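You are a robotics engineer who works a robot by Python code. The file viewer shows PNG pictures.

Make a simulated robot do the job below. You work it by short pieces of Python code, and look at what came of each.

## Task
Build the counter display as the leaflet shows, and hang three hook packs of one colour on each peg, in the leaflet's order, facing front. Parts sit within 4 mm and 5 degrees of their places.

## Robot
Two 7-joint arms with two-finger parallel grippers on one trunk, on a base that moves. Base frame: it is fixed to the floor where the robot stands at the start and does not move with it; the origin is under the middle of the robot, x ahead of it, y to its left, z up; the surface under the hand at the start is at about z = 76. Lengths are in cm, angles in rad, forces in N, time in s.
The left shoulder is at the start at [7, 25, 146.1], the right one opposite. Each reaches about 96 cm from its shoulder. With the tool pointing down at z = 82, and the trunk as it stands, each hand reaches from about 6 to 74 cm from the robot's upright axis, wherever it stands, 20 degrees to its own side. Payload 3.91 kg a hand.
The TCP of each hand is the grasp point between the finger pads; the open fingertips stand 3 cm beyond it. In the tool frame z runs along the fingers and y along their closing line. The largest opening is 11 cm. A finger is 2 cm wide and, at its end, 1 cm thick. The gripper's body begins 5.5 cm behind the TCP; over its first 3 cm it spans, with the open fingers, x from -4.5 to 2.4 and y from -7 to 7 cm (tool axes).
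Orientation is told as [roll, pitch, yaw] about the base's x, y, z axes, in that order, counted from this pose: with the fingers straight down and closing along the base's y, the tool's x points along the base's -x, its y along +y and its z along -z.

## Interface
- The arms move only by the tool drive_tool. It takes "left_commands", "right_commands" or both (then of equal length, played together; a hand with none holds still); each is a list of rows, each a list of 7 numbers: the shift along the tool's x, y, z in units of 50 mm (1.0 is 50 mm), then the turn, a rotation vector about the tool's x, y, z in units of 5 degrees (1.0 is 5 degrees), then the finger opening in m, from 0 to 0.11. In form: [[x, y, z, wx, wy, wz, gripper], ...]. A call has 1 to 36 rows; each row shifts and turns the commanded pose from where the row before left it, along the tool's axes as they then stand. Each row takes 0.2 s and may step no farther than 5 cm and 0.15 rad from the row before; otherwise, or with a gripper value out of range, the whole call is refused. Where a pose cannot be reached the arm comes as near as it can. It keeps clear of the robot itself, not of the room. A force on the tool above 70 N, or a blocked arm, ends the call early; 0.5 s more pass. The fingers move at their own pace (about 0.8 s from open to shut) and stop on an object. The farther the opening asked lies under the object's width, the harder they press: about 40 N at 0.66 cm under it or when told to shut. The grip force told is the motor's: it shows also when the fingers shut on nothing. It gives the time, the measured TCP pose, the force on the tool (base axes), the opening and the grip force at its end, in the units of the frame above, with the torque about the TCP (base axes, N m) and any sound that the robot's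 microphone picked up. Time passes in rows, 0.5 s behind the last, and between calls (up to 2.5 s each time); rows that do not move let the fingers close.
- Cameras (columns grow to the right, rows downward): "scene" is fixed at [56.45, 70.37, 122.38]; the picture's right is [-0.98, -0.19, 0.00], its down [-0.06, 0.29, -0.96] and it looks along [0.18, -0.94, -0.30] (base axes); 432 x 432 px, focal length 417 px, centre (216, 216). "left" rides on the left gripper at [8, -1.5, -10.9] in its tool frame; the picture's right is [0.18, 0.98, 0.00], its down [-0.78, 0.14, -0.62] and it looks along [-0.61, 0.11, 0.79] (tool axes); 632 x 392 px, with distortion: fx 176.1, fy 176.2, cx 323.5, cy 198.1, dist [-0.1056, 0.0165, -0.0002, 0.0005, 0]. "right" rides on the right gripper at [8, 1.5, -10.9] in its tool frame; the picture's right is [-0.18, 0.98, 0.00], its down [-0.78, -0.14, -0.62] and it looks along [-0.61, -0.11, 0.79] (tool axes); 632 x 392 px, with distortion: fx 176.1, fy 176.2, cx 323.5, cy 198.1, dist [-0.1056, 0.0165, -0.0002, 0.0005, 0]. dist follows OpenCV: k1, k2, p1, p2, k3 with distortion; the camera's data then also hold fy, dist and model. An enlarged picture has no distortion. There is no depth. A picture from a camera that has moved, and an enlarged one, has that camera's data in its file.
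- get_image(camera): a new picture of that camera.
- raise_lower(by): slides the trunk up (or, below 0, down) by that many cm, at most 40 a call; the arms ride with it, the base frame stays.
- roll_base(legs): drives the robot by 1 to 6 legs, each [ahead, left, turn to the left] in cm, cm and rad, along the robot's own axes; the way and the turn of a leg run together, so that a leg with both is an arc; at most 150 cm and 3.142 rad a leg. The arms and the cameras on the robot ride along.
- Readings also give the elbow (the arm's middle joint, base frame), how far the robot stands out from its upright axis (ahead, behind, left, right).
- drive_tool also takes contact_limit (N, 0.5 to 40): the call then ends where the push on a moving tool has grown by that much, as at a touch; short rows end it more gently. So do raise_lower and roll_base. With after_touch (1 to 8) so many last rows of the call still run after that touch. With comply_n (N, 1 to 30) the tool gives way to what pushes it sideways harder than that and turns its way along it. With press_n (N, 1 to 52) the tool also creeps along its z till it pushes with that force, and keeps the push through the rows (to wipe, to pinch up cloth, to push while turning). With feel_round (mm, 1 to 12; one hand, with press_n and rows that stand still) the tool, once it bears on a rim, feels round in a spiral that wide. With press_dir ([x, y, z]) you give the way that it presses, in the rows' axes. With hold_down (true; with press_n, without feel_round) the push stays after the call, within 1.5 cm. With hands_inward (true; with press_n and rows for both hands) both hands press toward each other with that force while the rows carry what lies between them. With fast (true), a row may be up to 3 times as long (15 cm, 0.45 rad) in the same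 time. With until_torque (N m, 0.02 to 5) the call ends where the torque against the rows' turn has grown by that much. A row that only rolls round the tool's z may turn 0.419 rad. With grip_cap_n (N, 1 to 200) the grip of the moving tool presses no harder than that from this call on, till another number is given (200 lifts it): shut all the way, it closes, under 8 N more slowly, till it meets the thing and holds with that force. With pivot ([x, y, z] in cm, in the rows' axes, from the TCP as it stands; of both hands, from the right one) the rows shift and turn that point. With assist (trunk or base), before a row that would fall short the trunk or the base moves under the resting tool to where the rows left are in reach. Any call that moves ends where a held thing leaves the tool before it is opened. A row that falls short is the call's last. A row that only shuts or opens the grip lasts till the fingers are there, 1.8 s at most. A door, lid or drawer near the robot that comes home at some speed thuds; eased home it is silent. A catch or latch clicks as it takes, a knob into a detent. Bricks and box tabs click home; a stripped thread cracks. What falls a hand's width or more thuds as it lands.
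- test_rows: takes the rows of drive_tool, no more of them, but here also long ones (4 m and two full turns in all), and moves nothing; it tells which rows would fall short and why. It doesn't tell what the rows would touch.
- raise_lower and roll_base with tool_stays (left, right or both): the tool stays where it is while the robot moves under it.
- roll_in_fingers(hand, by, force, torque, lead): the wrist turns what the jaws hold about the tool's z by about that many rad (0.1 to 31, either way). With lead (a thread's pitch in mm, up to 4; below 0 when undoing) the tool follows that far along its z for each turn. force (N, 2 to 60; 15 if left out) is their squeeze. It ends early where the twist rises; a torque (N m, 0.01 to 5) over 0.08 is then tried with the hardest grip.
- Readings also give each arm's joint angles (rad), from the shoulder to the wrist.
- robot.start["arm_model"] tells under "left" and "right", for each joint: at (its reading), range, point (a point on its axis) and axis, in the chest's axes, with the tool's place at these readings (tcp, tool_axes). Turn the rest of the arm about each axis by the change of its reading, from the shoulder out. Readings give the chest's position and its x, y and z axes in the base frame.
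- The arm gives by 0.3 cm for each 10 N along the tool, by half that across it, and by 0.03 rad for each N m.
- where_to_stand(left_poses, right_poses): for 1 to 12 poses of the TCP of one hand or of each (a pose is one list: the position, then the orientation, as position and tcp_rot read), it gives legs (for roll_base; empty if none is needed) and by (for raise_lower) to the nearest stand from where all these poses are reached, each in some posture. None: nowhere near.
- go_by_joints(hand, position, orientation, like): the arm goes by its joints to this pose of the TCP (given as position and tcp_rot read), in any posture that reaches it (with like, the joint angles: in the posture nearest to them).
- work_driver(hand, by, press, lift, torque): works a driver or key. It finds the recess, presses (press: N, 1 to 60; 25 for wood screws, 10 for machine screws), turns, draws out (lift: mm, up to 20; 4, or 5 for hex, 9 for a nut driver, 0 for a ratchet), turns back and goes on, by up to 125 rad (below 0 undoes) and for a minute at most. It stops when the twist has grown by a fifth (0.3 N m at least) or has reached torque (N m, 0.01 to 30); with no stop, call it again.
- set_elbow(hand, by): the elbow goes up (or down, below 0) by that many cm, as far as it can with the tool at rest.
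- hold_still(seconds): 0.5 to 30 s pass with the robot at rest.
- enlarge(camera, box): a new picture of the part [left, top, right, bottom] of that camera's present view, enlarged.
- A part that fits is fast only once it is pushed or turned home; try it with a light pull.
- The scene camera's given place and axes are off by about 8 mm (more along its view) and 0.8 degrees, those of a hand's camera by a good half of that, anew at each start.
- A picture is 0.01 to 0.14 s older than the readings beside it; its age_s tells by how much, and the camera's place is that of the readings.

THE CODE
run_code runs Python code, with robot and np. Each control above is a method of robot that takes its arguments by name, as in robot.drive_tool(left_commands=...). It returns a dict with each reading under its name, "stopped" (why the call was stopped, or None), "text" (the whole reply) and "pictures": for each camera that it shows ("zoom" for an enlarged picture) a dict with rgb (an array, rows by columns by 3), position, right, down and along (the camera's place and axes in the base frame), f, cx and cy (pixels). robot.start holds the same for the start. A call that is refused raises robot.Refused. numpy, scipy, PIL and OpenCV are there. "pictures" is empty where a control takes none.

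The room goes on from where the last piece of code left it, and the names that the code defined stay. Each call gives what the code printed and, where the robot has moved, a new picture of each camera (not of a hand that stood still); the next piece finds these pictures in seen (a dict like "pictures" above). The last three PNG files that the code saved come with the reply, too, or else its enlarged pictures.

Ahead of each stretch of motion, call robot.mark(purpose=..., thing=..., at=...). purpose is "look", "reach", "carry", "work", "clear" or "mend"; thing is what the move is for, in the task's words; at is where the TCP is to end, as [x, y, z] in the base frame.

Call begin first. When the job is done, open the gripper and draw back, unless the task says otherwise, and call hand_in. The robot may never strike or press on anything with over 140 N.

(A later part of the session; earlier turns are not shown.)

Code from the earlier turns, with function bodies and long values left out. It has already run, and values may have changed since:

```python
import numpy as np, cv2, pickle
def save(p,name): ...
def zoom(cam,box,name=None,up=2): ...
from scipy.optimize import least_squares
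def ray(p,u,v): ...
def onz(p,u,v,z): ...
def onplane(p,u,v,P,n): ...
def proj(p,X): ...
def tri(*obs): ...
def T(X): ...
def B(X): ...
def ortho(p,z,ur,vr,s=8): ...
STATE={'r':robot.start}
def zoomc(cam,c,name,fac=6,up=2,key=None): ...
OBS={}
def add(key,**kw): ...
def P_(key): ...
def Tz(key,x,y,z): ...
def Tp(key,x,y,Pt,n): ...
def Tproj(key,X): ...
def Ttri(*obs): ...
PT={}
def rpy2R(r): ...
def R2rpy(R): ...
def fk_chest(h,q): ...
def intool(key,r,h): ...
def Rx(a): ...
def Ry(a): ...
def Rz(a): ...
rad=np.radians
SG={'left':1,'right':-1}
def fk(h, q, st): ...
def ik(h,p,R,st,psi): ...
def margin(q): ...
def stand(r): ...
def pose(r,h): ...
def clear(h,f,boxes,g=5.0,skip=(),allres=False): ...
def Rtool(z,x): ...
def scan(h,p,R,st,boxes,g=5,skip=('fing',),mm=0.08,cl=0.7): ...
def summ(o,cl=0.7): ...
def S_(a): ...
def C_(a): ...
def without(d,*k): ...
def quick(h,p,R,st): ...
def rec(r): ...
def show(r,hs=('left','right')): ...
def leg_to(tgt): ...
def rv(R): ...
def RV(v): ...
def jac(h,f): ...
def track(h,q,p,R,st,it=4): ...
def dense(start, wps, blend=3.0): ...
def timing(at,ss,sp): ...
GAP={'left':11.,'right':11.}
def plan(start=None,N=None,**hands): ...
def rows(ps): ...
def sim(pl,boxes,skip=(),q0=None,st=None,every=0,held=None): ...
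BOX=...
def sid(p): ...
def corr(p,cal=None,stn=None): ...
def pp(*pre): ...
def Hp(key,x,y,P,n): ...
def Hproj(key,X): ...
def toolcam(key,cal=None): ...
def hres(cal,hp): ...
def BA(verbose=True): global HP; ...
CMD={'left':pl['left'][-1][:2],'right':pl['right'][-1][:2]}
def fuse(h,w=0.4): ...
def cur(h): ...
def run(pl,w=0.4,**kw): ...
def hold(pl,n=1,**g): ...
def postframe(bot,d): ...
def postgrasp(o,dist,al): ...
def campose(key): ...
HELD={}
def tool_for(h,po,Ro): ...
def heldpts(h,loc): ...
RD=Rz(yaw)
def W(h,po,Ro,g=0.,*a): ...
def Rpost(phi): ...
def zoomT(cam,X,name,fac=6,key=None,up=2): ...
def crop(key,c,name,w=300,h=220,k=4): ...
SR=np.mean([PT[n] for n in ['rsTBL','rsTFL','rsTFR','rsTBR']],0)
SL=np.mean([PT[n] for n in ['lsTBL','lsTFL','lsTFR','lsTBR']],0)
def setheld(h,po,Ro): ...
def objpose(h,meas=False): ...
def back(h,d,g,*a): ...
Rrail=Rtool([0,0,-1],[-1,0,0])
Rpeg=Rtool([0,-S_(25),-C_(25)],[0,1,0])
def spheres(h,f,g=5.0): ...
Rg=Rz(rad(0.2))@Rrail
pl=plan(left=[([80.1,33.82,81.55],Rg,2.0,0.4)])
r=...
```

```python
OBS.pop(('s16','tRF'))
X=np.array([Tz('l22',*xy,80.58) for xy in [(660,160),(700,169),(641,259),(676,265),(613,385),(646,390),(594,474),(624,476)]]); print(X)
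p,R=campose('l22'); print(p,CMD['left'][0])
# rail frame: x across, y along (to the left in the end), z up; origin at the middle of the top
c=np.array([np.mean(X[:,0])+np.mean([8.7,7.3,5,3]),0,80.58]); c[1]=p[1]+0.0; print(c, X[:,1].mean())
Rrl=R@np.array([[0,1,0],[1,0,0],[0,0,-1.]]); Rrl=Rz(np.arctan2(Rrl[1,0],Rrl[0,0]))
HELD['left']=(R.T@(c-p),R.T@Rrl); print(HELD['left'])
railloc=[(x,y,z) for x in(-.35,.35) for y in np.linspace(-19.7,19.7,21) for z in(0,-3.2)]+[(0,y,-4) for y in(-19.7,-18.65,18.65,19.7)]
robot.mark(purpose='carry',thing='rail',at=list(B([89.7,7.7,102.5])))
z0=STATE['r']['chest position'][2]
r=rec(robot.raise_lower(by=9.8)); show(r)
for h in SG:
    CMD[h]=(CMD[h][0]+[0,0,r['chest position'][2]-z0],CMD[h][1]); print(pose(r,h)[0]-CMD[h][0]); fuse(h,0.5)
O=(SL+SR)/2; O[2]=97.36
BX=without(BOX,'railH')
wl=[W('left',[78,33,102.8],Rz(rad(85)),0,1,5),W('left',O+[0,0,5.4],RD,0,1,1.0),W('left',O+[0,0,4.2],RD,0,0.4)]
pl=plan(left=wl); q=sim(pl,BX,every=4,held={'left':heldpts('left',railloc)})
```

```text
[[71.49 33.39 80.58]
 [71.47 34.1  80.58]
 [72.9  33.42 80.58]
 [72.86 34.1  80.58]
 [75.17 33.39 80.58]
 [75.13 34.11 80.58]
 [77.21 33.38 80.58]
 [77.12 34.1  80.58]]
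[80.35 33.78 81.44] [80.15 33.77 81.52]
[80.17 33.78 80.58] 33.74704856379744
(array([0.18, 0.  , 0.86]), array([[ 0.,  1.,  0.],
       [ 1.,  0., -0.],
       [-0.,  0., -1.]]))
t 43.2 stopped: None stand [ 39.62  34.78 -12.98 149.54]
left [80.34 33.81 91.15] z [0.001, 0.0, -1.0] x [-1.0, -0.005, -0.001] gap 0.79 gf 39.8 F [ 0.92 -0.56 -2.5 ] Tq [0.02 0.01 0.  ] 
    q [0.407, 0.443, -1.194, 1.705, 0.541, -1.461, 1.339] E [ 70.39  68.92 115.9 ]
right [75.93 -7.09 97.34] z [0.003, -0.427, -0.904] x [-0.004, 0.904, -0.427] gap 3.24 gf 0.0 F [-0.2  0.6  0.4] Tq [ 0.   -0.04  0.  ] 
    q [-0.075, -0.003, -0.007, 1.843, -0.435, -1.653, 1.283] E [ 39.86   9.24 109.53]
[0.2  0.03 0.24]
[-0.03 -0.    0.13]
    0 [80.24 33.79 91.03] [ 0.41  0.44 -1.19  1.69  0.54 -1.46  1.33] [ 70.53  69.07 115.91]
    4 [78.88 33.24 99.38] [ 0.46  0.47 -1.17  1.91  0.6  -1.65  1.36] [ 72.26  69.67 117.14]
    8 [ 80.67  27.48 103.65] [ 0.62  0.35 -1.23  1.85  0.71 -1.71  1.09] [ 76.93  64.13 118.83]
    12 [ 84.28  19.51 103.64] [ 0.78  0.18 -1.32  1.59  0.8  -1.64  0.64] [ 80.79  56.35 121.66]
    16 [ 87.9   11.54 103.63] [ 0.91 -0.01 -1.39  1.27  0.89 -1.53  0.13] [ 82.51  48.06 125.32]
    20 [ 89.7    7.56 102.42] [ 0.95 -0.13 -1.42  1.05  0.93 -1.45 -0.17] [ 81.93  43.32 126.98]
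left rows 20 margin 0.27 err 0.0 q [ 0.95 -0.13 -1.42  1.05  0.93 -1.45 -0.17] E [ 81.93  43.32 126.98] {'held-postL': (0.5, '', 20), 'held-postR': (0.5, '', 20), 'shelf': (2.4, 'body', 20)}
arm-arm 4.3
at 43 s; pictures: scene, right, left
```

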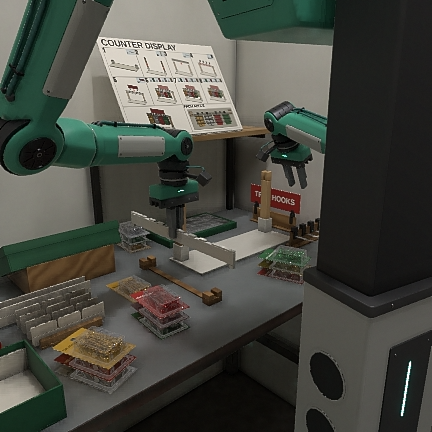

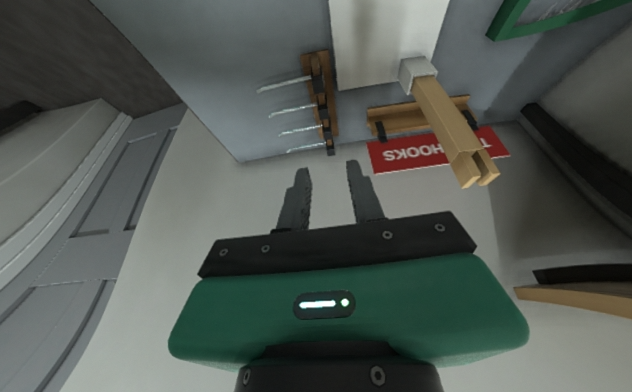

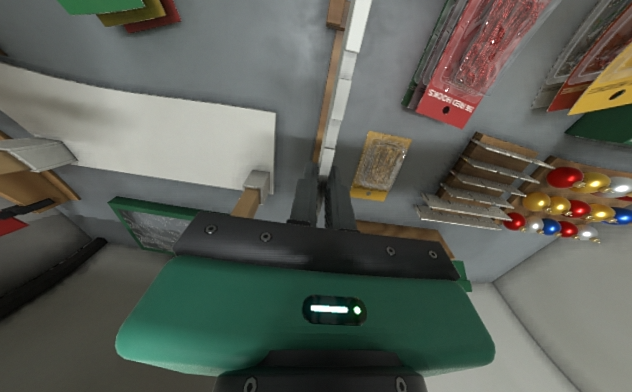

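```python
wr=[([76,-7,91.5],Rpeg,3.2)]
pl=plan(left=wl,right=wr,N=24); q=sim(pl,BX,held={'left':heldpts('left',railloc)})
t=robot.test_rows(left_commands=rows(pl['left']),right_commands=rows(pl['right']))['text']; print(t)
if t.startswith('every'):
    r=run(pl,w=0.25)
    zoomT('right',[89.8,-9.7,97],'a.png',4,'r23'); zoomT('scene',[89.6,25.2,97.5],'b.png',6,'s17'); zoomT('scene',[89.8,-8,97.5],'c.png',6,'s18')
```

```text
left rows 24 margin 0.27 err 0.0 q [ 0.95 -0.13 -1.42  1.05  0.93 -1.45 -0.17] E [ 81.92  43.32 126.98] {'held-postL': (0.5, '', 24), 'held-postR': (0.5, '', 24), 'shelf': (2.4, 'body', 24)}
right rows 24 margin 0.36 err 0.0 q [-0.08 -0.01 -0.    1.68 -0.43 -1.51  1.35] E [ 39.89   9.29 109.5 ] {}
arm-arm 4.2
every row is in reach
left off [-0.   -0.16  0.18] [-0.07 -0.04  0.17]
right off [-0.06  0.19  0.31] [ 0.13 -0.05 -0.01]
t 48.8 stopped: None stand [ 39.72  34.68 -12.98 149.89]
left [ 89.7   7.4 102.6] z [-0.0, 0.001, -1.0] x [-0.007, 1.0, 0.001] gap 0.79 gf 39.9 F [-0.6 -0.2 -1.3] Tq [-0.01  0.    0.  ] 
    q [0.946, -0.122, -1.419, 1.073, 0.916, -1.461, -0.155] E [ 81.81  43.73 126.76]
right [75.94 -6.81 91.81] z [0.001, -0.421, -0.907] x [0.001, 0.907, -0.421] gap 3.24 gf 0.1 F [-0.06 -0.92 -0.2 ] Tq [-0.    0.02 -0.05] 
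    q [-0.086, -0.016, 0.002, 1.693, -0.44, -1.504, 1.349] E [ 39.49   9.43 109.99]
at 49 s; pictures: scene, right, left, a.png, b.png, c.png
```

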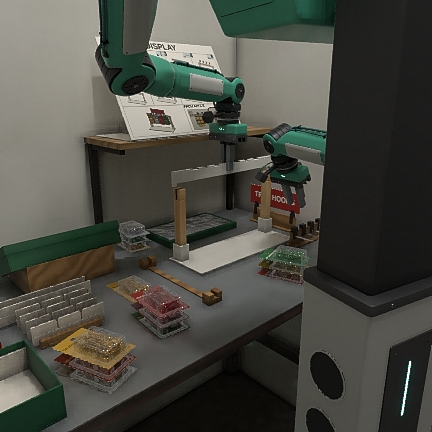

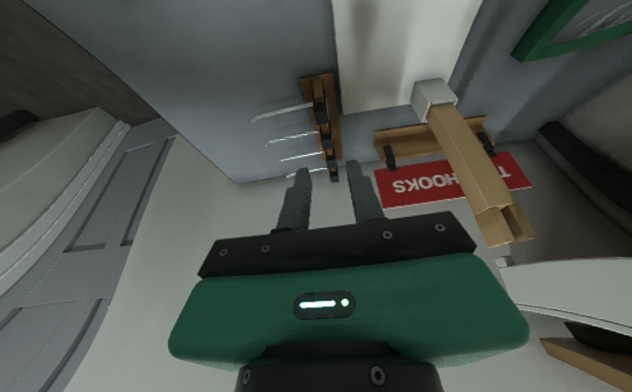

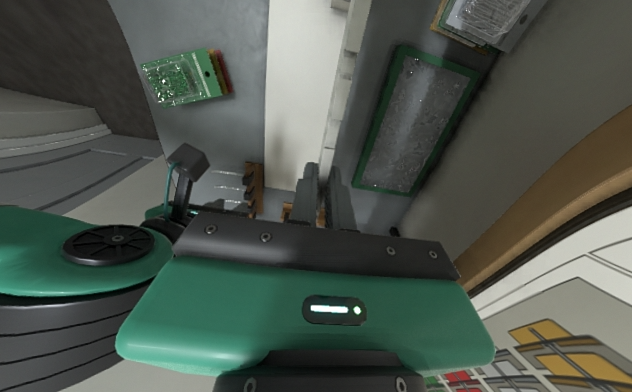

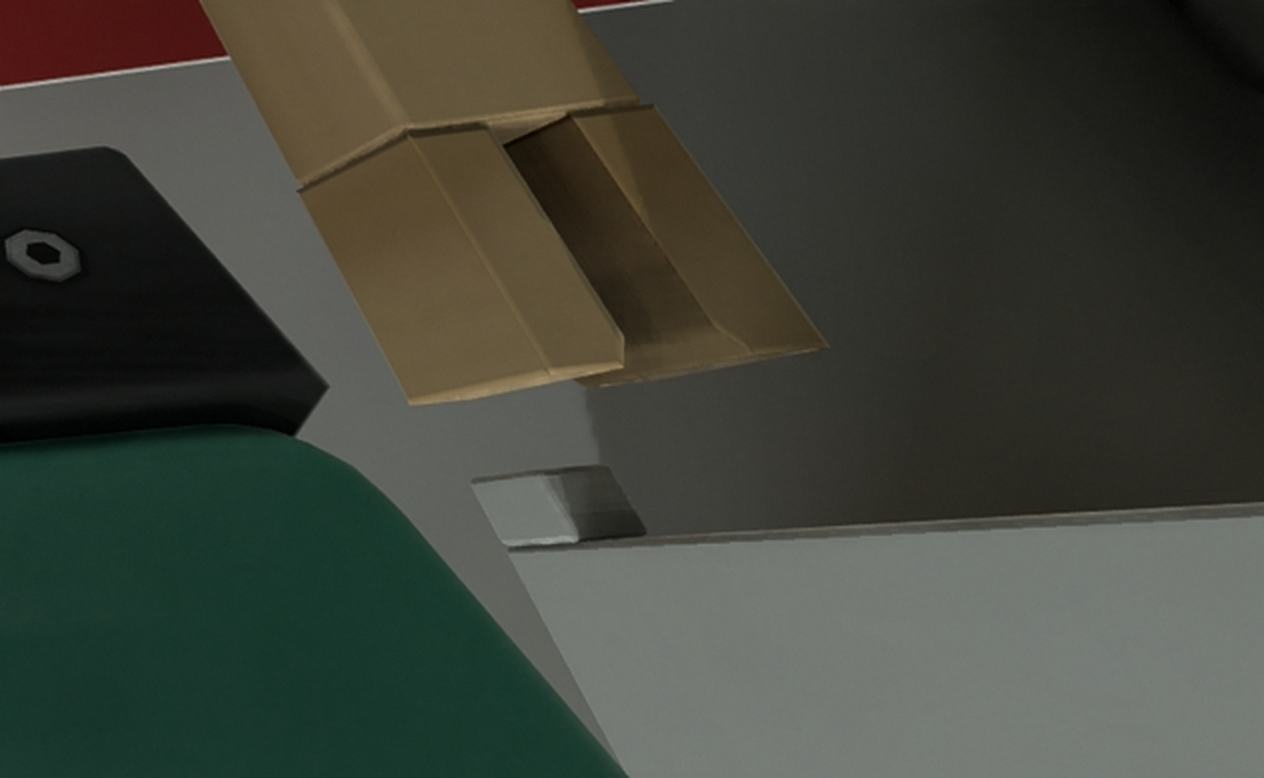

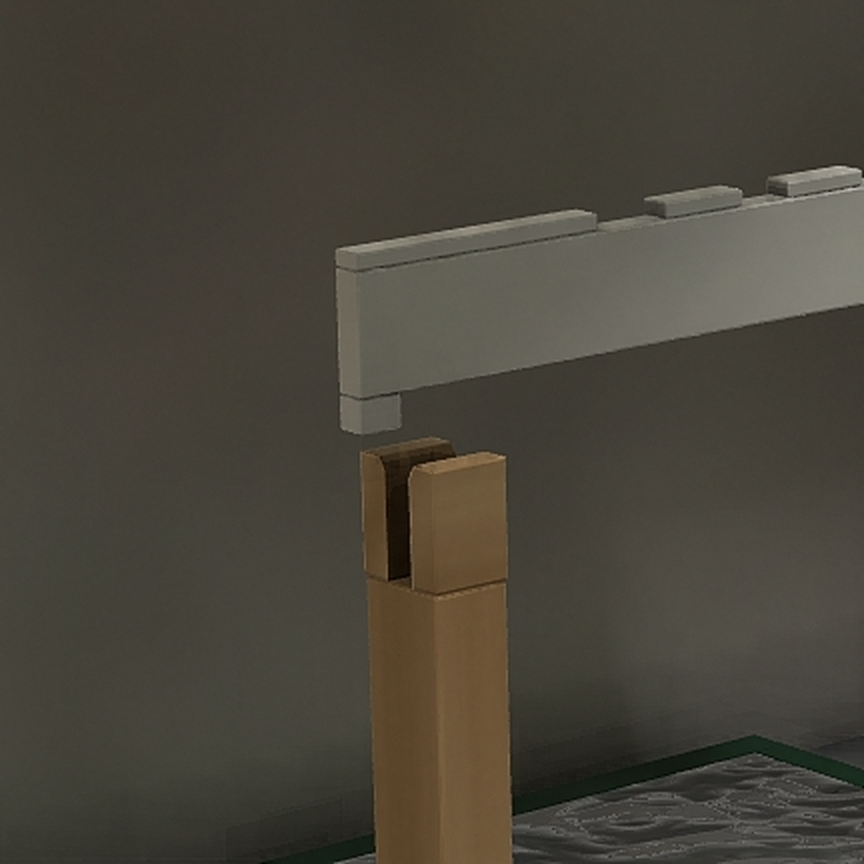

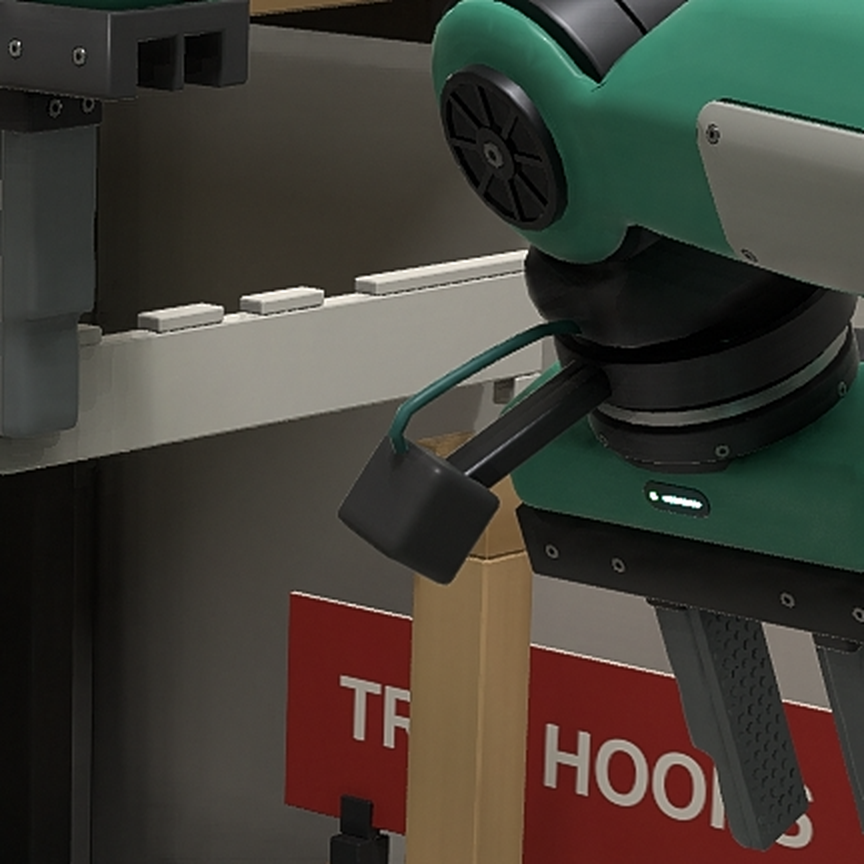

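```python
def fit(obs,p0,R0_,sp=(1,1,1),sr=(2,2,2),verbose=True,sig=1.5):
    def res(x):
        R=RV(x[3:])@R0_; o=[(Tproj(k,p0+x[:3]+R@np.array(X))[0]-xy)/sig for k,X,xy in obs]
        return np.concatenate(o+[x[:3]/np.array(sp),x[3:]/rad(np.array(sr))])
    s=least_squares(res,np.zeros(6),loss='soft_l1',f_scale=2); sd=np.sqrt(np.diag(np.linalg.inv(s.jac.T@s.jac)))
    if verbose: print('fit',p0+s.x[:3],'d',s.x[:3],np.degrees(s.x[3:]),'sd',sd[:3],np.degrees(sd[3:]),'res',np.round(s.fun[:-6]*sig).astype(int).tolist())
    return p0+s.x[:3],RV(s.x[3:])@R0_
ob=[('s17',(.35,19.7,0),(336,249)),('s17',(-.35,19.7,0),(357,254)),('s17',(-.35,19.7,-3.2),(361,399)),('s17',(-.35,19.7,-4),(362,434)),('s17',(-.35,18.7,-4),(401,427)),('s17',(-.35,13,0),(596,214)),('s17',(-.35,11,0),(665,203)),('s17',(-.35,8.7,0),(742,190)),
('s18',(-.35,-13,0),(372,281)),('s18',(-.35,-11,0),(323,290)),('s18',(-.35,-8.7,0),(255,300)),('s18',(-.35,-7.3,0),(223,305)),('s18',(-.35,-5,0),(155,315)),
('r23',(-.35,-19.7,-4),(471,481)),('r23',(-.35,-18.7,-4),(546,476)),('r23',(.35,-18.7,-4),(606,465)),('r23',(-.35,-19.7,-3.2),(508,548))]
pr,Rr_=objpose('left'); print(pr,np.degrees(rv(Rr_@RD.T)),'meas',objpose('left',True)[0])
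pr,Rr_=fit(ob,pr,Rr_,sp=(.2,.2,.2),sr=(.5,1,.3),sig=2)
print('ends',pr+Rr_@[0,17.47,-3.2],pr+Rr_@[0,-17.47,-3.2])
pR,RR=fit([('r23',(-1.28,.94,19.87),(550,374)),('r23',(1.28,.94,19.87),(829,347)),('r23',(-1.28,-.94,19.87),(410,405)),('r23',(-1.28,.94,17.07),(411,131)),('r23',(-1.28,-.94,17.07),(299,189)),('r23',(1.28,.94,17.07),(650,104)),('s16',(1.28,.94,19.87),(378,246)),('s18',(-1.28,.94,17.07),(483,563)),('s18',(-1.28,-.94,17.07),(530,555))],np.r_[SR[:2],77.1],RD,sp=(.07,.07,.1),sr=(.6,.6,1),sig=2)
pL,RL=fit([('s17',(1.28,.94,19.87),(360,451)),('s17',(-1.28,.94,19.87),(430,465)),('s17',(-1.28,-.94,19.87),(506,456)),('s17',(-1.28,.94,17.07),(435,597)),('s17',(-1.28,-.94,17.07),(508,582)),('s17',(1.28,.94,17.07),(365,578))],np.r_[SL[:2],77.1],RD,sp=(.07,.07,.1),sr=(.6,.6,1),sig=2)
print('tops',pL+RL@[0,0,19.87],pR+RR@[0,0,19.87])
```

```text
[ 89.7    7.7  101.61] [-0.02 -0.01  0.04] meas [ 89.7    7.58 101.74]
fit [ 89.68   7.76 101.86] d [-0.02  0.06  0.25] [-0.03  0.57  0.31] sd [0.11 0.1  0.02] [0.06 0.44 0.1 ] res [-1, 0, -2, -1, 0, 1, 1, 3, -2, 2, 0, -1, 0, -2, 0, -2, 3, -2, -1, -2, 5, -2, -1, 0, 3, 1, 2, -1, -6, -4, 0, 1, 3, 1]
ends [89.46 25.23 98.65] [89.83 -9.71 98.67]
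fit [89.73 -9.72 77.16] d [-0.04  0.01  0.06] [-0.34 -0.54 -1.13] sd [0.06 0.06 0.02] [0.24 0.23 0.51] res [1, -1, -2, 3, 4, -2, -3, -1, 1, -3, 2, -1, 3, 0, 4, -3, 5, -6]
fit [89.61 25.2  77.11] d [-0.02 -0.    0.01] [ 0.14  0.25 -0.19] sd [0.07 0.07 0.05] [0.36 0.43 0.79] res [2, 0, 3, 6, -5, 1, 1, -1, -4, -1, 1, -4]
tops [89.7  25.15 96.98] [89.55 -9.6  97.03]
at 49 s; pictures: none, as the robot has not moved
```

```python
zoomc('left',(330,100),'a.png',fac=1.9,key='l23')
zoomc('left',(345,30),'b.png',fac=6,key='l24')
zoomc('left',(310,210),'c.png',fac=6,key='l25')
```

```text
at 49 s; pictures: a.png, b.png, c.png
```

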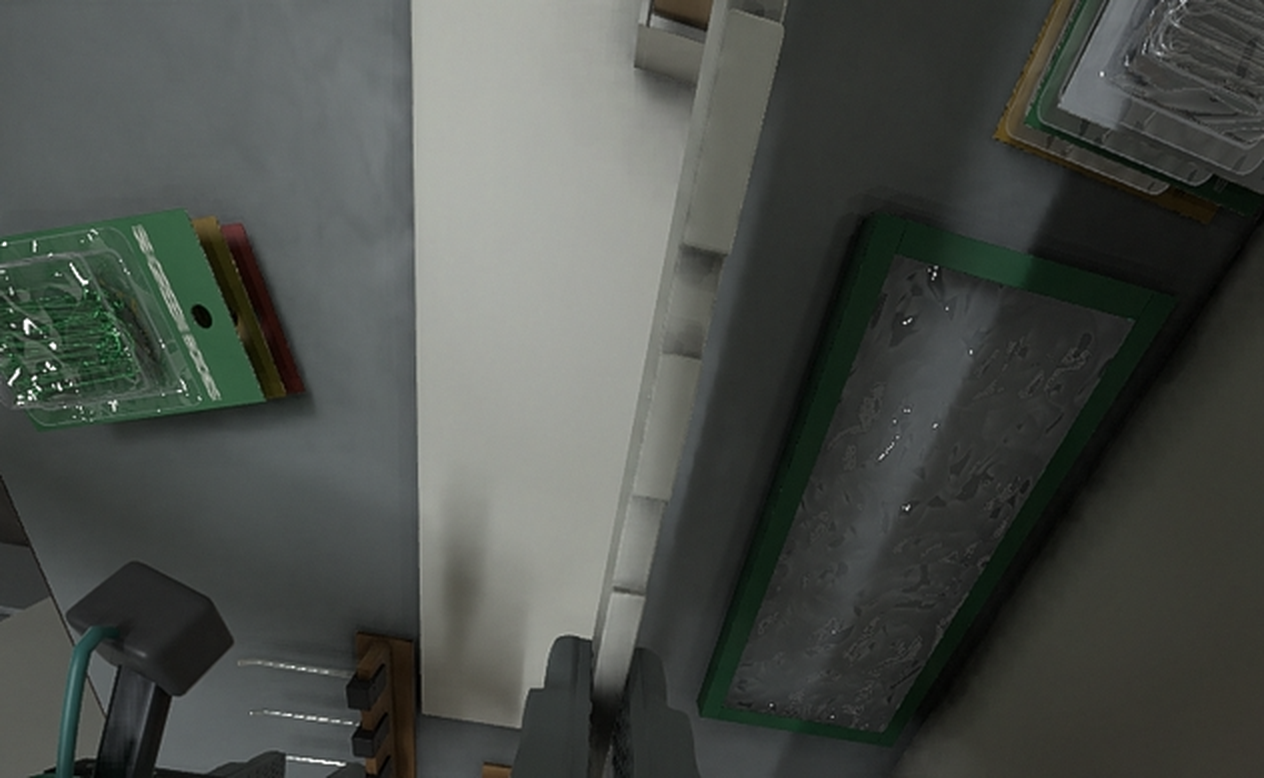

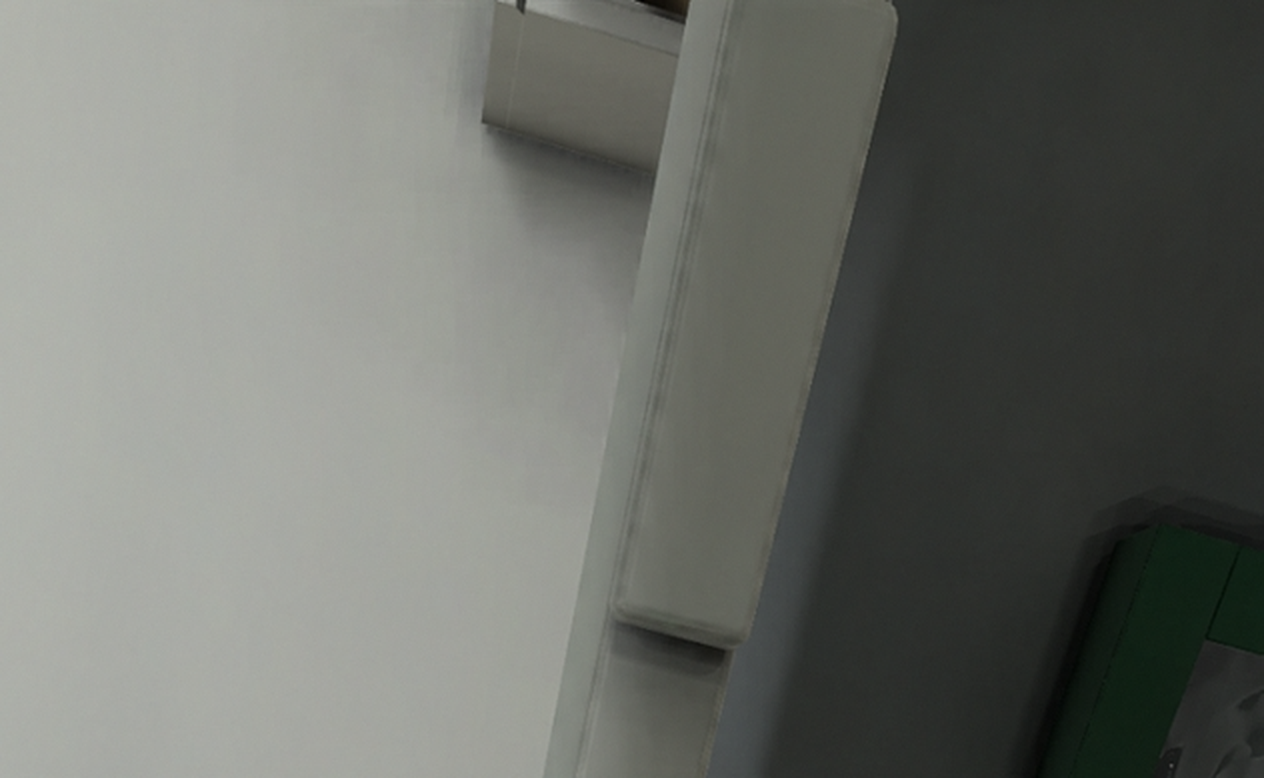

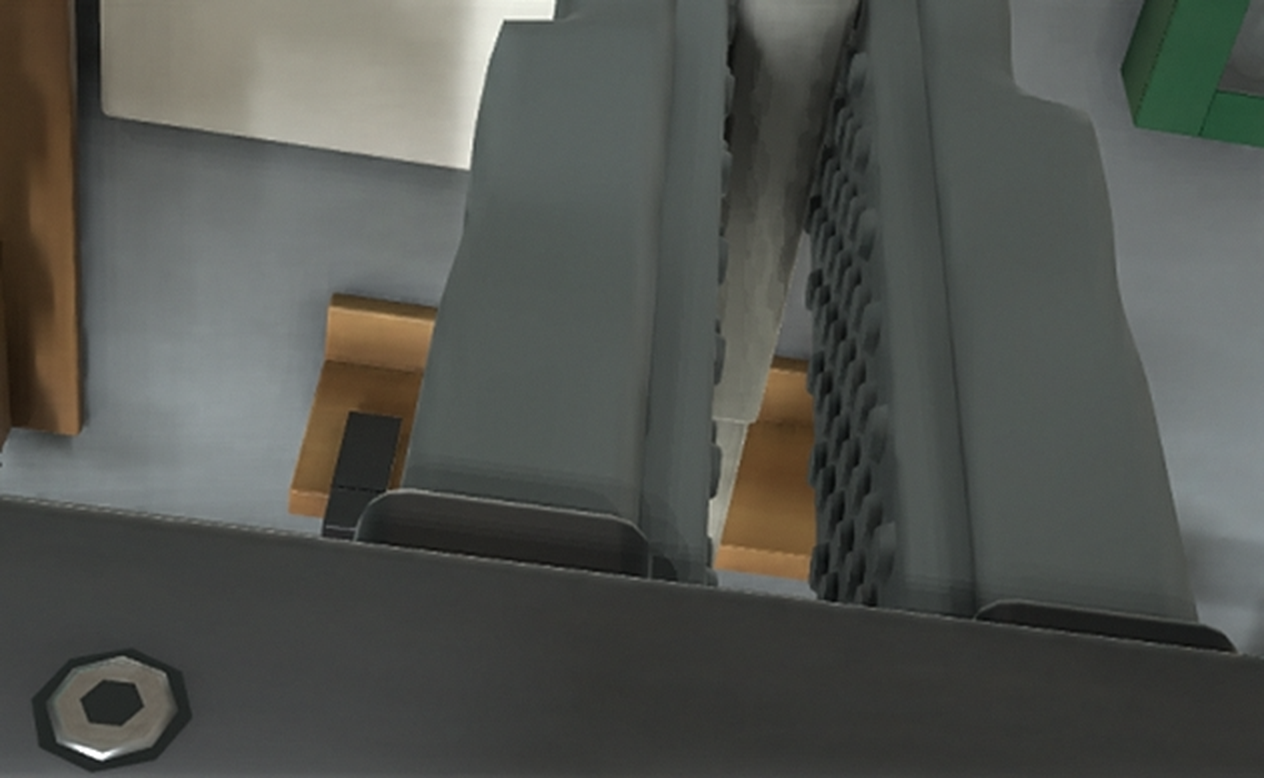

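```python
add('l23',A1BL=(186,209),A1BR=(264,402),A1H=(202,316),A3BR=(302,392),A3BL=(242,224),D3FR=(993,139),D2FR=(1024,125),D1FR=(1056,107))
add('l24',lsBFR=(482,123)); add('l25',bsFR=(102,116)); add('l10',bsFR=(883,622)); add('r20',bsFR=(853,291))
add('r23',tRF=(550,374),tRB=(829,347))
sd=BA(); pp('bs','tR','ls','rsT')
print(campose('l23'),CMD['left'][0])
ob2=ob+[('l24',(.35,11,0),(898,12)),('l24',(-.35,8.7,0),(613,612)),('l24',(.35,8.7,0),(746,646)),('l23',(-.35,7.3,0),(664,352)),('l23',(.35,7.3,0),(702,358)),('l23',(-.35,3,0),(613,593)),('l23',(.35,3,0),(644,596)),('l25',(.35,-5,0),(749,423))]
pr,Rr_=fit(ob2,*objpose('left'),sp=(.2,.2,.3),sr=(.5,.5,.3),sig=2.5)
print('ends',pr+Rr_@[0,17.47,-3.2],pr+Rr_@[0,-17.47,-3.2])
SR=np.mean([PT[n] for n in ['rsTBL','rsTFL','rsTFR','rsTBR']],0); SL=np.mean([PT[n] for n in ['lsTBL','lsTFL','lsTFR','lsTBR']],0); print(SL,SR)
```

```text
rms 0.63 hand 0.56
scene [ 0.04 -0.13  0.07] [-0.49 -0.35  0.4 ] sd [0.03 0.04 0.02] [0.07 0.06 0.08]
left [ 0.08  0.64 -0.27] [0.06 0.14 0.25] sd [0.04 0.04 0.04] [0.02 0.03 0.03]
right [-0.21 -0.12 -0.05] [-0.47 -0.    0.2 ] sd [0.06 0.06 0.04] [0.02 0.03 0.03]
  outlier l18 lsTFL [-2.32  7.41] 4.9
  outlier r1 rsTBL [-2.79  6.02] 4.5
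rsTBL [91.44 -8.35 81.5 ] [0.03 0.04 0.03]
rsTFL [88.04 -8.33 81.52] [0.02 0.03 0.03]
rsTFR [ 88.04 -11.22  81.53] [0.03 0.03 0.03]
rsTBR [ 91.45 -11.21  81.52] [0.03 0.04 0.03]
lsTFR [87.9  23.76 81.53] [0.03 0.03 0.03]
lsTFL [87.9  26.62 81.5 ] [0.02 0.03 0.03]
lsTBL [91.35 26.62 81.52] [0.03 0.03 0.03]
lsTBR [91.34 23.75 81.52] [0.03 0.03 0.03]
lsBFR [87.91 23.77 77.04] [0.02 0.03 0.04]
lsBFL [87.89 26.61 77.06] [0.03 0.03 0.04]
tRF [88.36 -8.7  97.02] [0.11 0.14 0.04]
tRB [90.96 -8.71 97.02] [0.11 0.12 0.04]
bsFR [ 78.82 -11.89  76.8 ] [0.03 0.13 0.14]
(array([ 89.8 ,   7.57, 102.66]), array([[-0.01,  1.  ,  0.  ],
       [ 1.  ,  0.01,  0.  ],
       [ 0.  ,  0.  , -1.  ]])) [ 89.7    7.52 102.46]
fit [ 89.81   7.71 101.83] d [0.11 0.01 0.22] [-0.11  0.9   0.26] sd [0.01 0.01 0.01] [0.04 0.42 0.06] res [-2, 2, -4, 1, -1, 2, 0, 4, -3, 3, -2, 0, -2, -1, -3, -1, 1, -2, -3, -2, 3, -2, -3, 0, 0, 1, 3, -2, -6, -5, 0, -1, 4, -1, -2, -3, 10, 2, -3, 0, -2, 2, 0, 5, 1, 1, 1, 4, -38, 184]
ends [89.59 25.17 98.59] [89.93 -9.76 98.66]
[89.62 25.19 81.52] [89.74 -9.78 81.52]
at 49 s; pictures: none, as the robot has not moved
```

```python
pr,Rr_=fit(ob2[:-1],*objpose('left'),sp=(.2,.2,.3),sr=(.5,.3,.3),sig=2.5)
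setheld('left',pr,Rr_)
O=np.array([89.67,7.72,97.38]); RD=Rz(rad(0.17))
pl=plan(left=[W('left',O+[0,0,3.3],RD,0,0.2,0.3),W('left',O+[0,0,-0.2],RD,0,0.15)]); print(len(pl['left']))
robot.mark(purpose='carry',thing='rail',at=list(B(pl['left'][-1][0])))
r=run(pl,w=0,contact_limit=7); print(objpose('left',True)[0])
zoomT('right',[89.8,-9.7,96],'a.png',4,'r24'); zoomT('scene',[89.6,25.2,95],'b.png',6,'s19')
```

```text
fit [ 89.78   7.71 101.84] d [0.08 0.01 0.24] [-0.1   0.19  0.17] sd [0.01 0.01 0.01] [0.04 0.27 0.05] res [-2, 1, -4, 0, -2, 2, -2, 3, -4, 2, -1, -1, -2, -1, -2, -1, 2, -2, -2, -2, 4, -2, -2, 0, 2, 1, 3, -1, -6, -4, 0, 1, 3, 0, -3, -3, 8, 3, -5, 0, -2, 2, -1, 6, 0, 1, 0, 4]
10
left off [-0.06  0.09  0.45] [-0.17 -0.02  0.02]
t 51.1 stopped: None stand [ 39.65  34.62 -12.98 149.76]
left [89.52  7.62 98.25] z [0.003, 0.001, -1.0] x [-0.0, 1.0, 0.001] gap 0.79 gf 40.2 F [ 0.16 -0.88  4.4 ] Tq [-0.1   0.    0.02] 
    q [0.897, -0.15, -1.438, 0.967, 0.887, -1.379, -0.208] E [ 80.62  42.83 125.69]
[89.61  7.81 97.63]
at 51 s; pictures: scene, left, a.png, b.png
```

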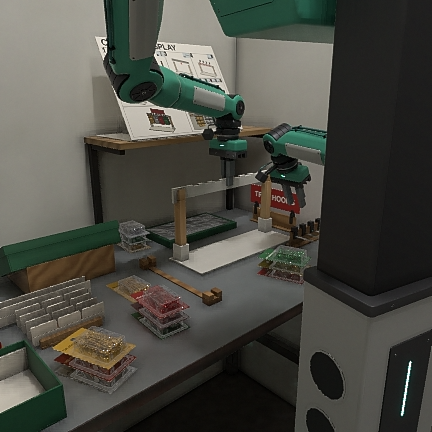

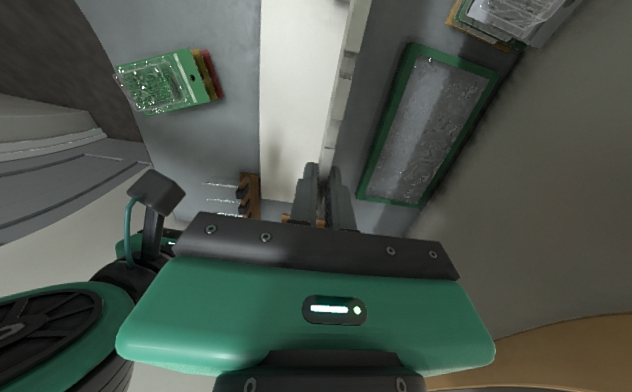

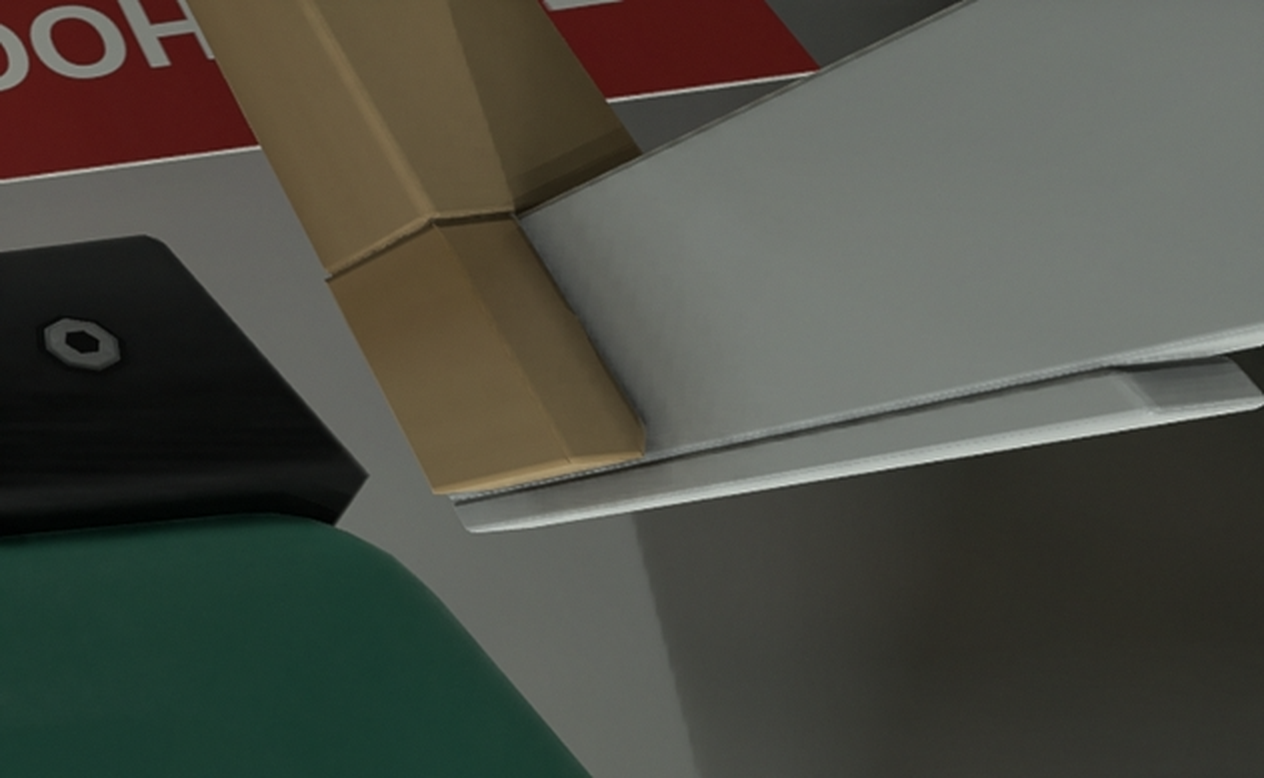

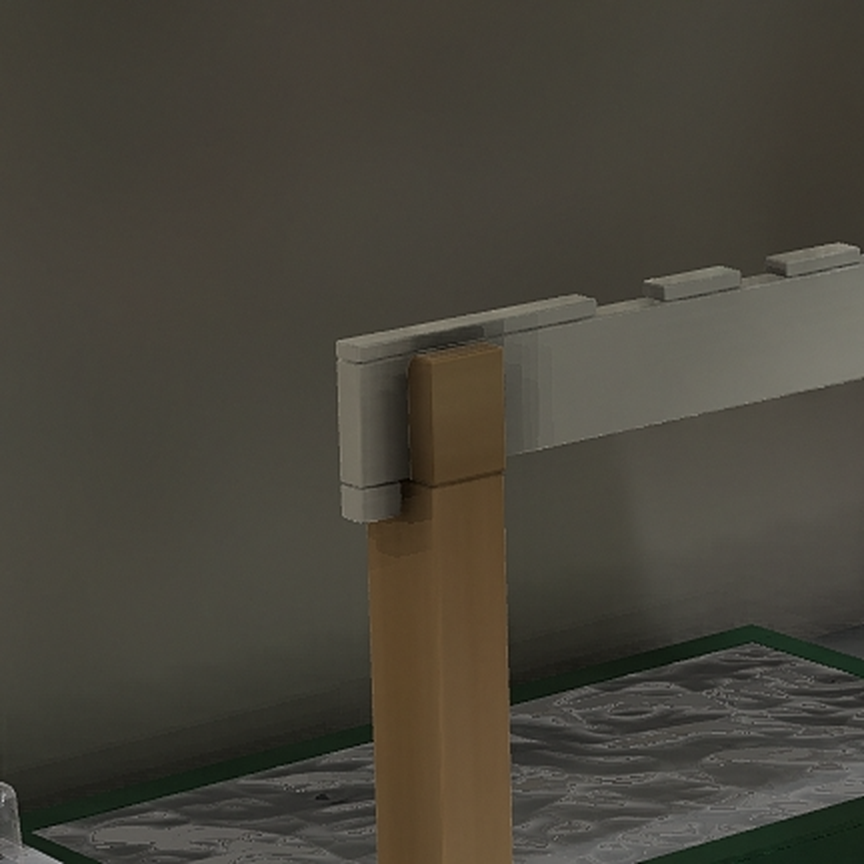

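```python
BOX=without(BOX,'railH'); BOX['rail']=([89.3,-12,93.4],[90.05,27.45,97.42])
GAP['left']=2.6; fuse('right',0.4)
pc=CMD['left'][0]
wl=[(pc+[0,0,4.2],CMD['left'][1],2.6,0.7,2),([64,52,100],Rtool([0,0,-1],[C_(15),S_(15),0]),6.5)]
PEG=[np.array([76.02,-7.53,82.2]),np.array([76.04,-11.72,82.2]),np.array([76.05,-15.91,82.2]),np.array([76.06,-20.1,82.2])]
def peggrasp(c,al=25): return c+[0,2.0*S_(al),-1.8+3*C_(al)],Rz(rad(0.17))@Rtool([0,-S_(al),-C_(al)],[0,1,0])
g=peggrasp(PEG[0])
wr=[(g[0]+[0,0,3.2],g[1],2.8)]
pl=plan(left=wl,right=wr); q=sim(pl,BOX,every=5)
robot.mark(purpose='clear',thing='rail',at=list(B(wl[0][0])))
r=run({'left':[cur('left'),cur('left')]},w=0)
robot.mark(purpose='reach',thing='first peg',at=list(B(g[0])))
r=run(pl,w=0.3)
zoomT('right',PEG[0]+[-2,-2,-1],'a.png',3,'r25'); zoomT('scene',[89.7,7.7,96],'b.png',3.6,'s20')
```

```text
0 [89.52  7.62 98.25] [ 0.9  -0.15 -1.44  0.95  0.89 -1.38 -0.21] [ 80.36  42.54 125.6 ]
    5 [ 85.81  14.07 102.09] [ 0.9   0.06 -1.47  1.38  0.9  -1.49 -0.22] [ 82.98  50.79 125.14]
    10 [ 77.06  29.29 101.25] [ 0.86  0.43 -1.64  1.91  0.84 -1.47 -0.44] [ 82.86  65.51 125.44]
    15 [ 68.31  44.51 100.41] [ 0.84  0.78 -1.89  2.25  0.61 -1.35 -0.75] [ 79.26  78.52 129.27]
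left rows 19 margin 0.16 err 0.0 q [ 0.81  0.96 -2.04  2.35  0.42 -1.25 -0.93] E [ 75.91  84.47 132.33] {'rail': (0.7, 'fing', 0), 'shelf': (2.5, 'body', 0)}
    0 [75.95 -6.88 91.67] [-0.08 -0.02  0.    1.68 -0.44 -1.5   1.35] [ 39.87   9.55 109.73]
    5 [75.96 -6.85 90.86] [-0.08 -0.02  0.    1.66 -0.44 -1.48  1.36] [ 39.89   9.54 109.73]
    10 [75.99 -6.77 88.74] [-0.07 -0.02 -0.    1.6  -0.44 -1.43  1.38] [ 40.04   9.5  109.73]
    15 [76.01 -6.71 86.87] [-0.07 -0.01 -0.    1.54 -0.45 -1.38  1.41] [ 40.27   9.44 109.72]
right rows 19 margin 0.39 err 0.0 q [-0.07 -0.01 -0.    1.52 -0.45 -1.37  1.41] E [ 40.36   9.41 109.72] {'pegs': (1.2, 'fing', 19)}
arm-arm 3.9
left off [ 0.06 -0.02 -0.02] [ 0.    0.23 -0.11]
t 52.5 stopped: None stand [ 39.69  34.6  -12.98 149.74]
left [89.58  7.6  98.23] z [-0.001, 0.001, -1.0] x [0.002, 1.0, 0.001] gap 2.58 gf 0.1 F [ 0.28 -0.04 -0.1 ] Tq [-0.   -0.03 -0.01] 
    q [0.899, -0.152, -1.436, 0.962, 0.888, -1.381, -0.211] E [ 80.3   42.49 125.54]
left off [ 0.34 -0.01 -0.3 ] [-0.07  0.04  0.07]
right off [ 0.03 -0.01  0.13] [ 0.08  0.31 -0.35]
t 57.5 stopped: None stand [ 39.61  34.79 -12.98 149.86]
left [64.34 51.99 99.7 ] z [-0.001, -0.001, -1.0] x [0.966, 0.26, -0.001] gap 6.47 gf 0.1 F [-0.98  0.64 -0.4 ] Tq [ 0.01  0.02 -0.03] 
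    q [0.805, 0.956, -2.035, 2.344, 0.424, -1.251, -0.937] E [ 75.8   84.35 132.17]
right [76.05 -6.7  86.45] z [-0.006, -0.421, -0.907] x [0.001, 0.907, -0.421] gap 2.79 gf 0.1 F [-0.54  0.72 -0.1 ] Tq [ 0.01 -0.01  0.  ] 
    q [-0.068, -0.021, 0.007, 1.529, -0.45, -1.377, 1.405] E [ 40.25   9.67 109.65]
at 58 s; pictures: scene, right, left, a.png, b.png
```

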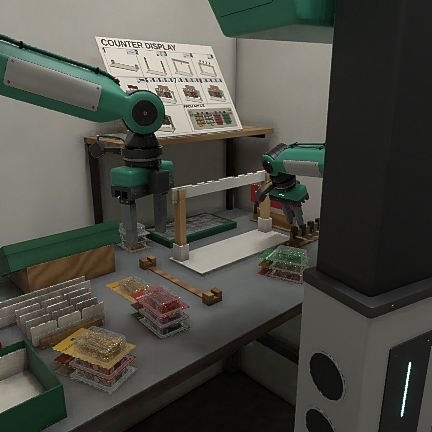

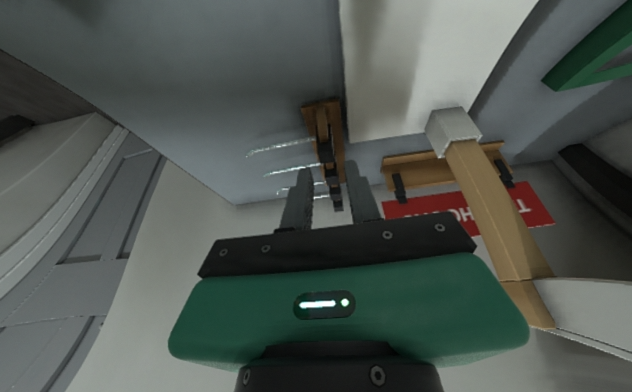

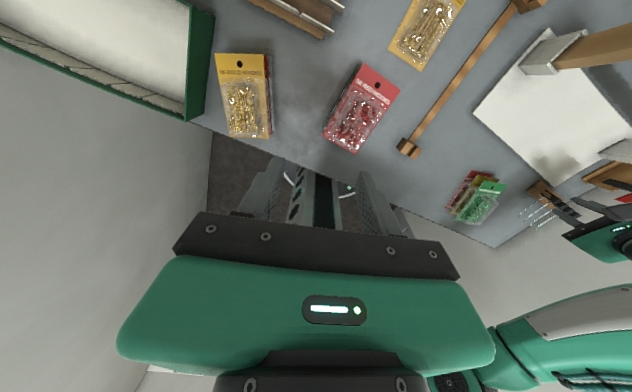

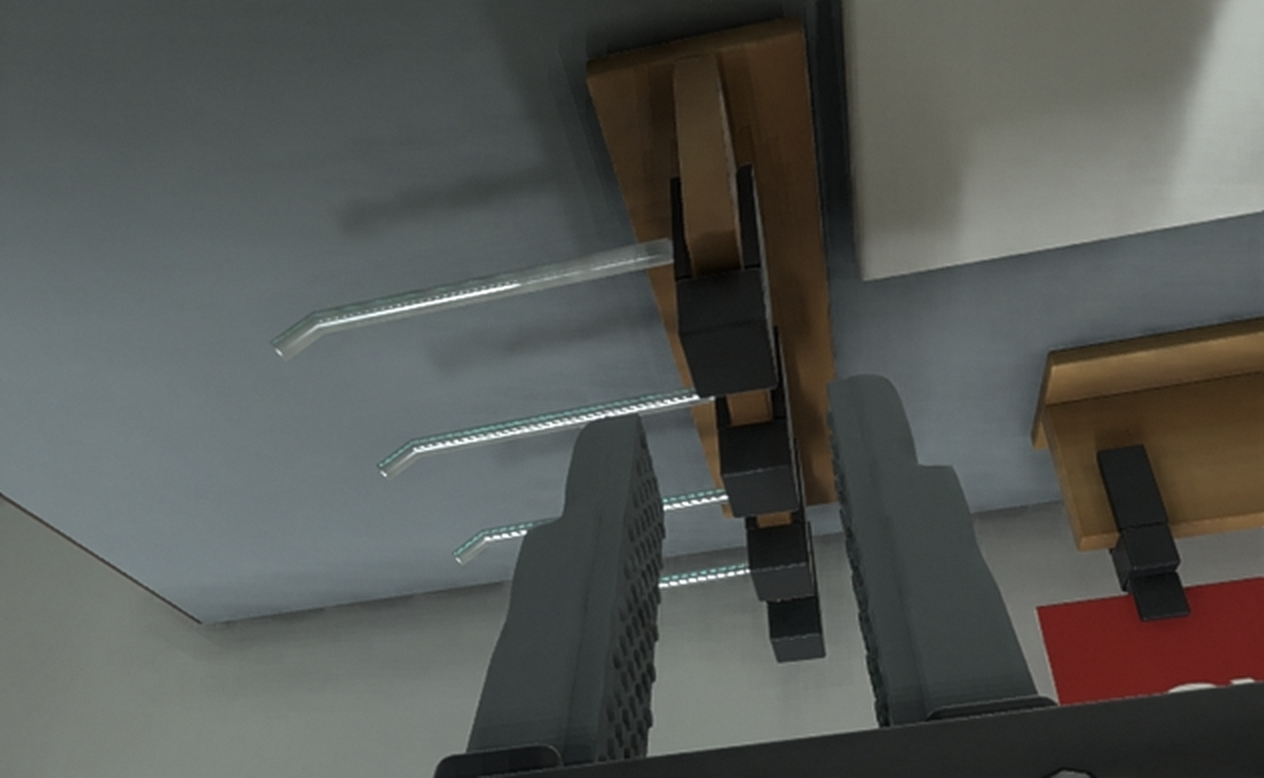

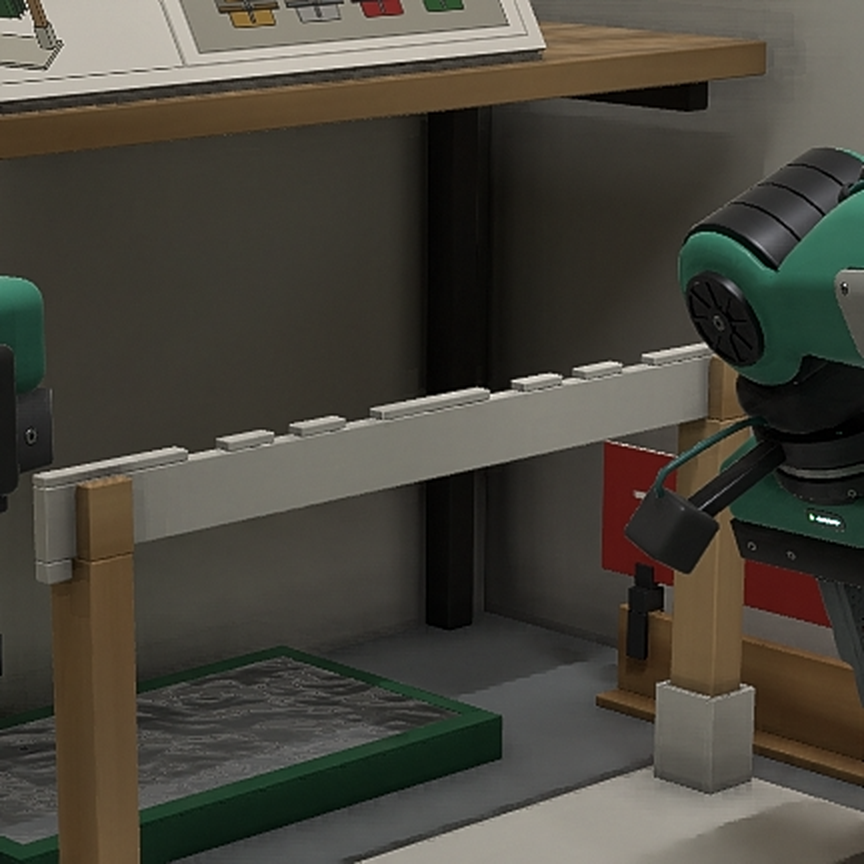

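```python
def ctr(k,pts,z): X=np.array([Tz(k,*xy,z) for xy in pts]); return X.mean(0)
c=ctr('r25',[(680,331),(765,320),(697,397),(775,387)],82.2); print(c,PEG[0],campose('r25')[0],CMD['right'][0])
add('r25',p1FL=(680,331),p1BL=(765,320),p1FR=(697,397),p1BR=(775,387),p1tip=(280,353),p2tip=(384,474),p3tip=(461,560),p1knee=(318,322),p1root=(672,251),bsFR=(863,280))
add('s2',p1tip=(825,539),p1root=(566,488)); add('r15',p1tip=(193,303),p2tip=(305,492),p3tip=(406,664),p1knee=(262,284))
add('r20',p1tip=(390,338),p1knee=(420,316),p1root=(701,256)); add('l1',p1root=(386,207))
sd=BA(); pp('p1','p2t','p3t')
pl=plan(right=[(g[0],g[1],2.6,0.4)])
r=run(pl,w=0.25,contact_limit=8)
if not r['stopped']: r=run({'right':[cur('right'),cur('right')[:2]+(0.,)]},w=0)
zoomT('right',PEG[0]+[-2,0,-1],'a.png',3,'r26')
```

```text
[75.94 -7.41 82.2 ] [76.02 -7.53 82.2 ] [75.97 -6.55 86.42] [76.03 -6.69 86.36]
rms 0.64 hand 0.58
scene [ 0.03 -0.12  0.07] [-0.5  -0.36  0.38] sd [0.03 0.04 0.02] [0.07 0.06 0.08]
left [ 0.09  0.63 -0.26] [0.07 0.14 0.25] sd [0.04 0.04 0.04] [0.02 0.03 0.03]
right [-0.19 -0.09 -0.06] [-0.48  0.    0.2 ] sd [0.06 0.06 0.04] [0.02 0.03 0.03]
  outlier l18 lsTFL [-2.31  7.37] 4.9
  outlier r1 rsTBL [-2.9   6.23] 4.7
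  outlier r1 p1FR [ 5.33 -2.7 ] 3.9
p1BL [76.68 -6.68 82.2 ] [0.02 0.03 0.03]
p1FL [75.33 -6.68 82.19] [0.02 0.03 0.03]
p1FR [75.33 -8.38 82.18] [0.02 0.03 0.03]
p1BR [76.68 -8.41 82.19] [0.02 0.03 0.03]
p1tip [67.57 -7.57 80.22] [0.03 0.03 0.04]
p2tip [ 67.62 -11.72  80.26] [0.06 0.05 0.05]
p3tip [ 67.73 -15.85  80.31] [0.06 0.06 0.05]
p1knee [68.29 -7.54 79.7 ] [0.05 0.04 0.05]
p1root [75.15 -7.48 79.49] [0.03 0.04 0.05]
right off [-0.2   0.05  0.14] [0.19 0.31 0.05]
t 59.2 stopped: None stand [ 39.62  34.78 -12.98 149.86]
right [75.82 -6.63 83.26] z [-0.003, -0.42, -0.908] x [-0.006, 0.908, -0.42] gap 2.66 gf 0.1 F [-0.18 -0.26  0.6 ] Tq [-0.01  0.04  0.01] 
    q [-0.051, -0.019, 0.01, 1.424, -0.457, -1.297, 1.436] E [ 40.73   9.52 109.7 ]
right off [-0.13  0.09  0.07] [-0.2  -0.08 -0.05]
t 59.8 stopped: None stand [ 39.64  34.78 -12.98 149.86]
right [75.84 -6.58 83.22] z [0.001, -0.425, -0.905] x [-0.002, 0.905, -0.425] gap 1.36 gf 39.4 F [ 1.16 -0.88  0.3 ] Tq [ 0.   -0.02  0.04] 
    q [-0.054, -0.021, 0.009, 1.424, -0.464, -1.288, 1.445] E [ 40.75   9.75 109.62]
at 60 s; pictures: scene, right, a.png
```

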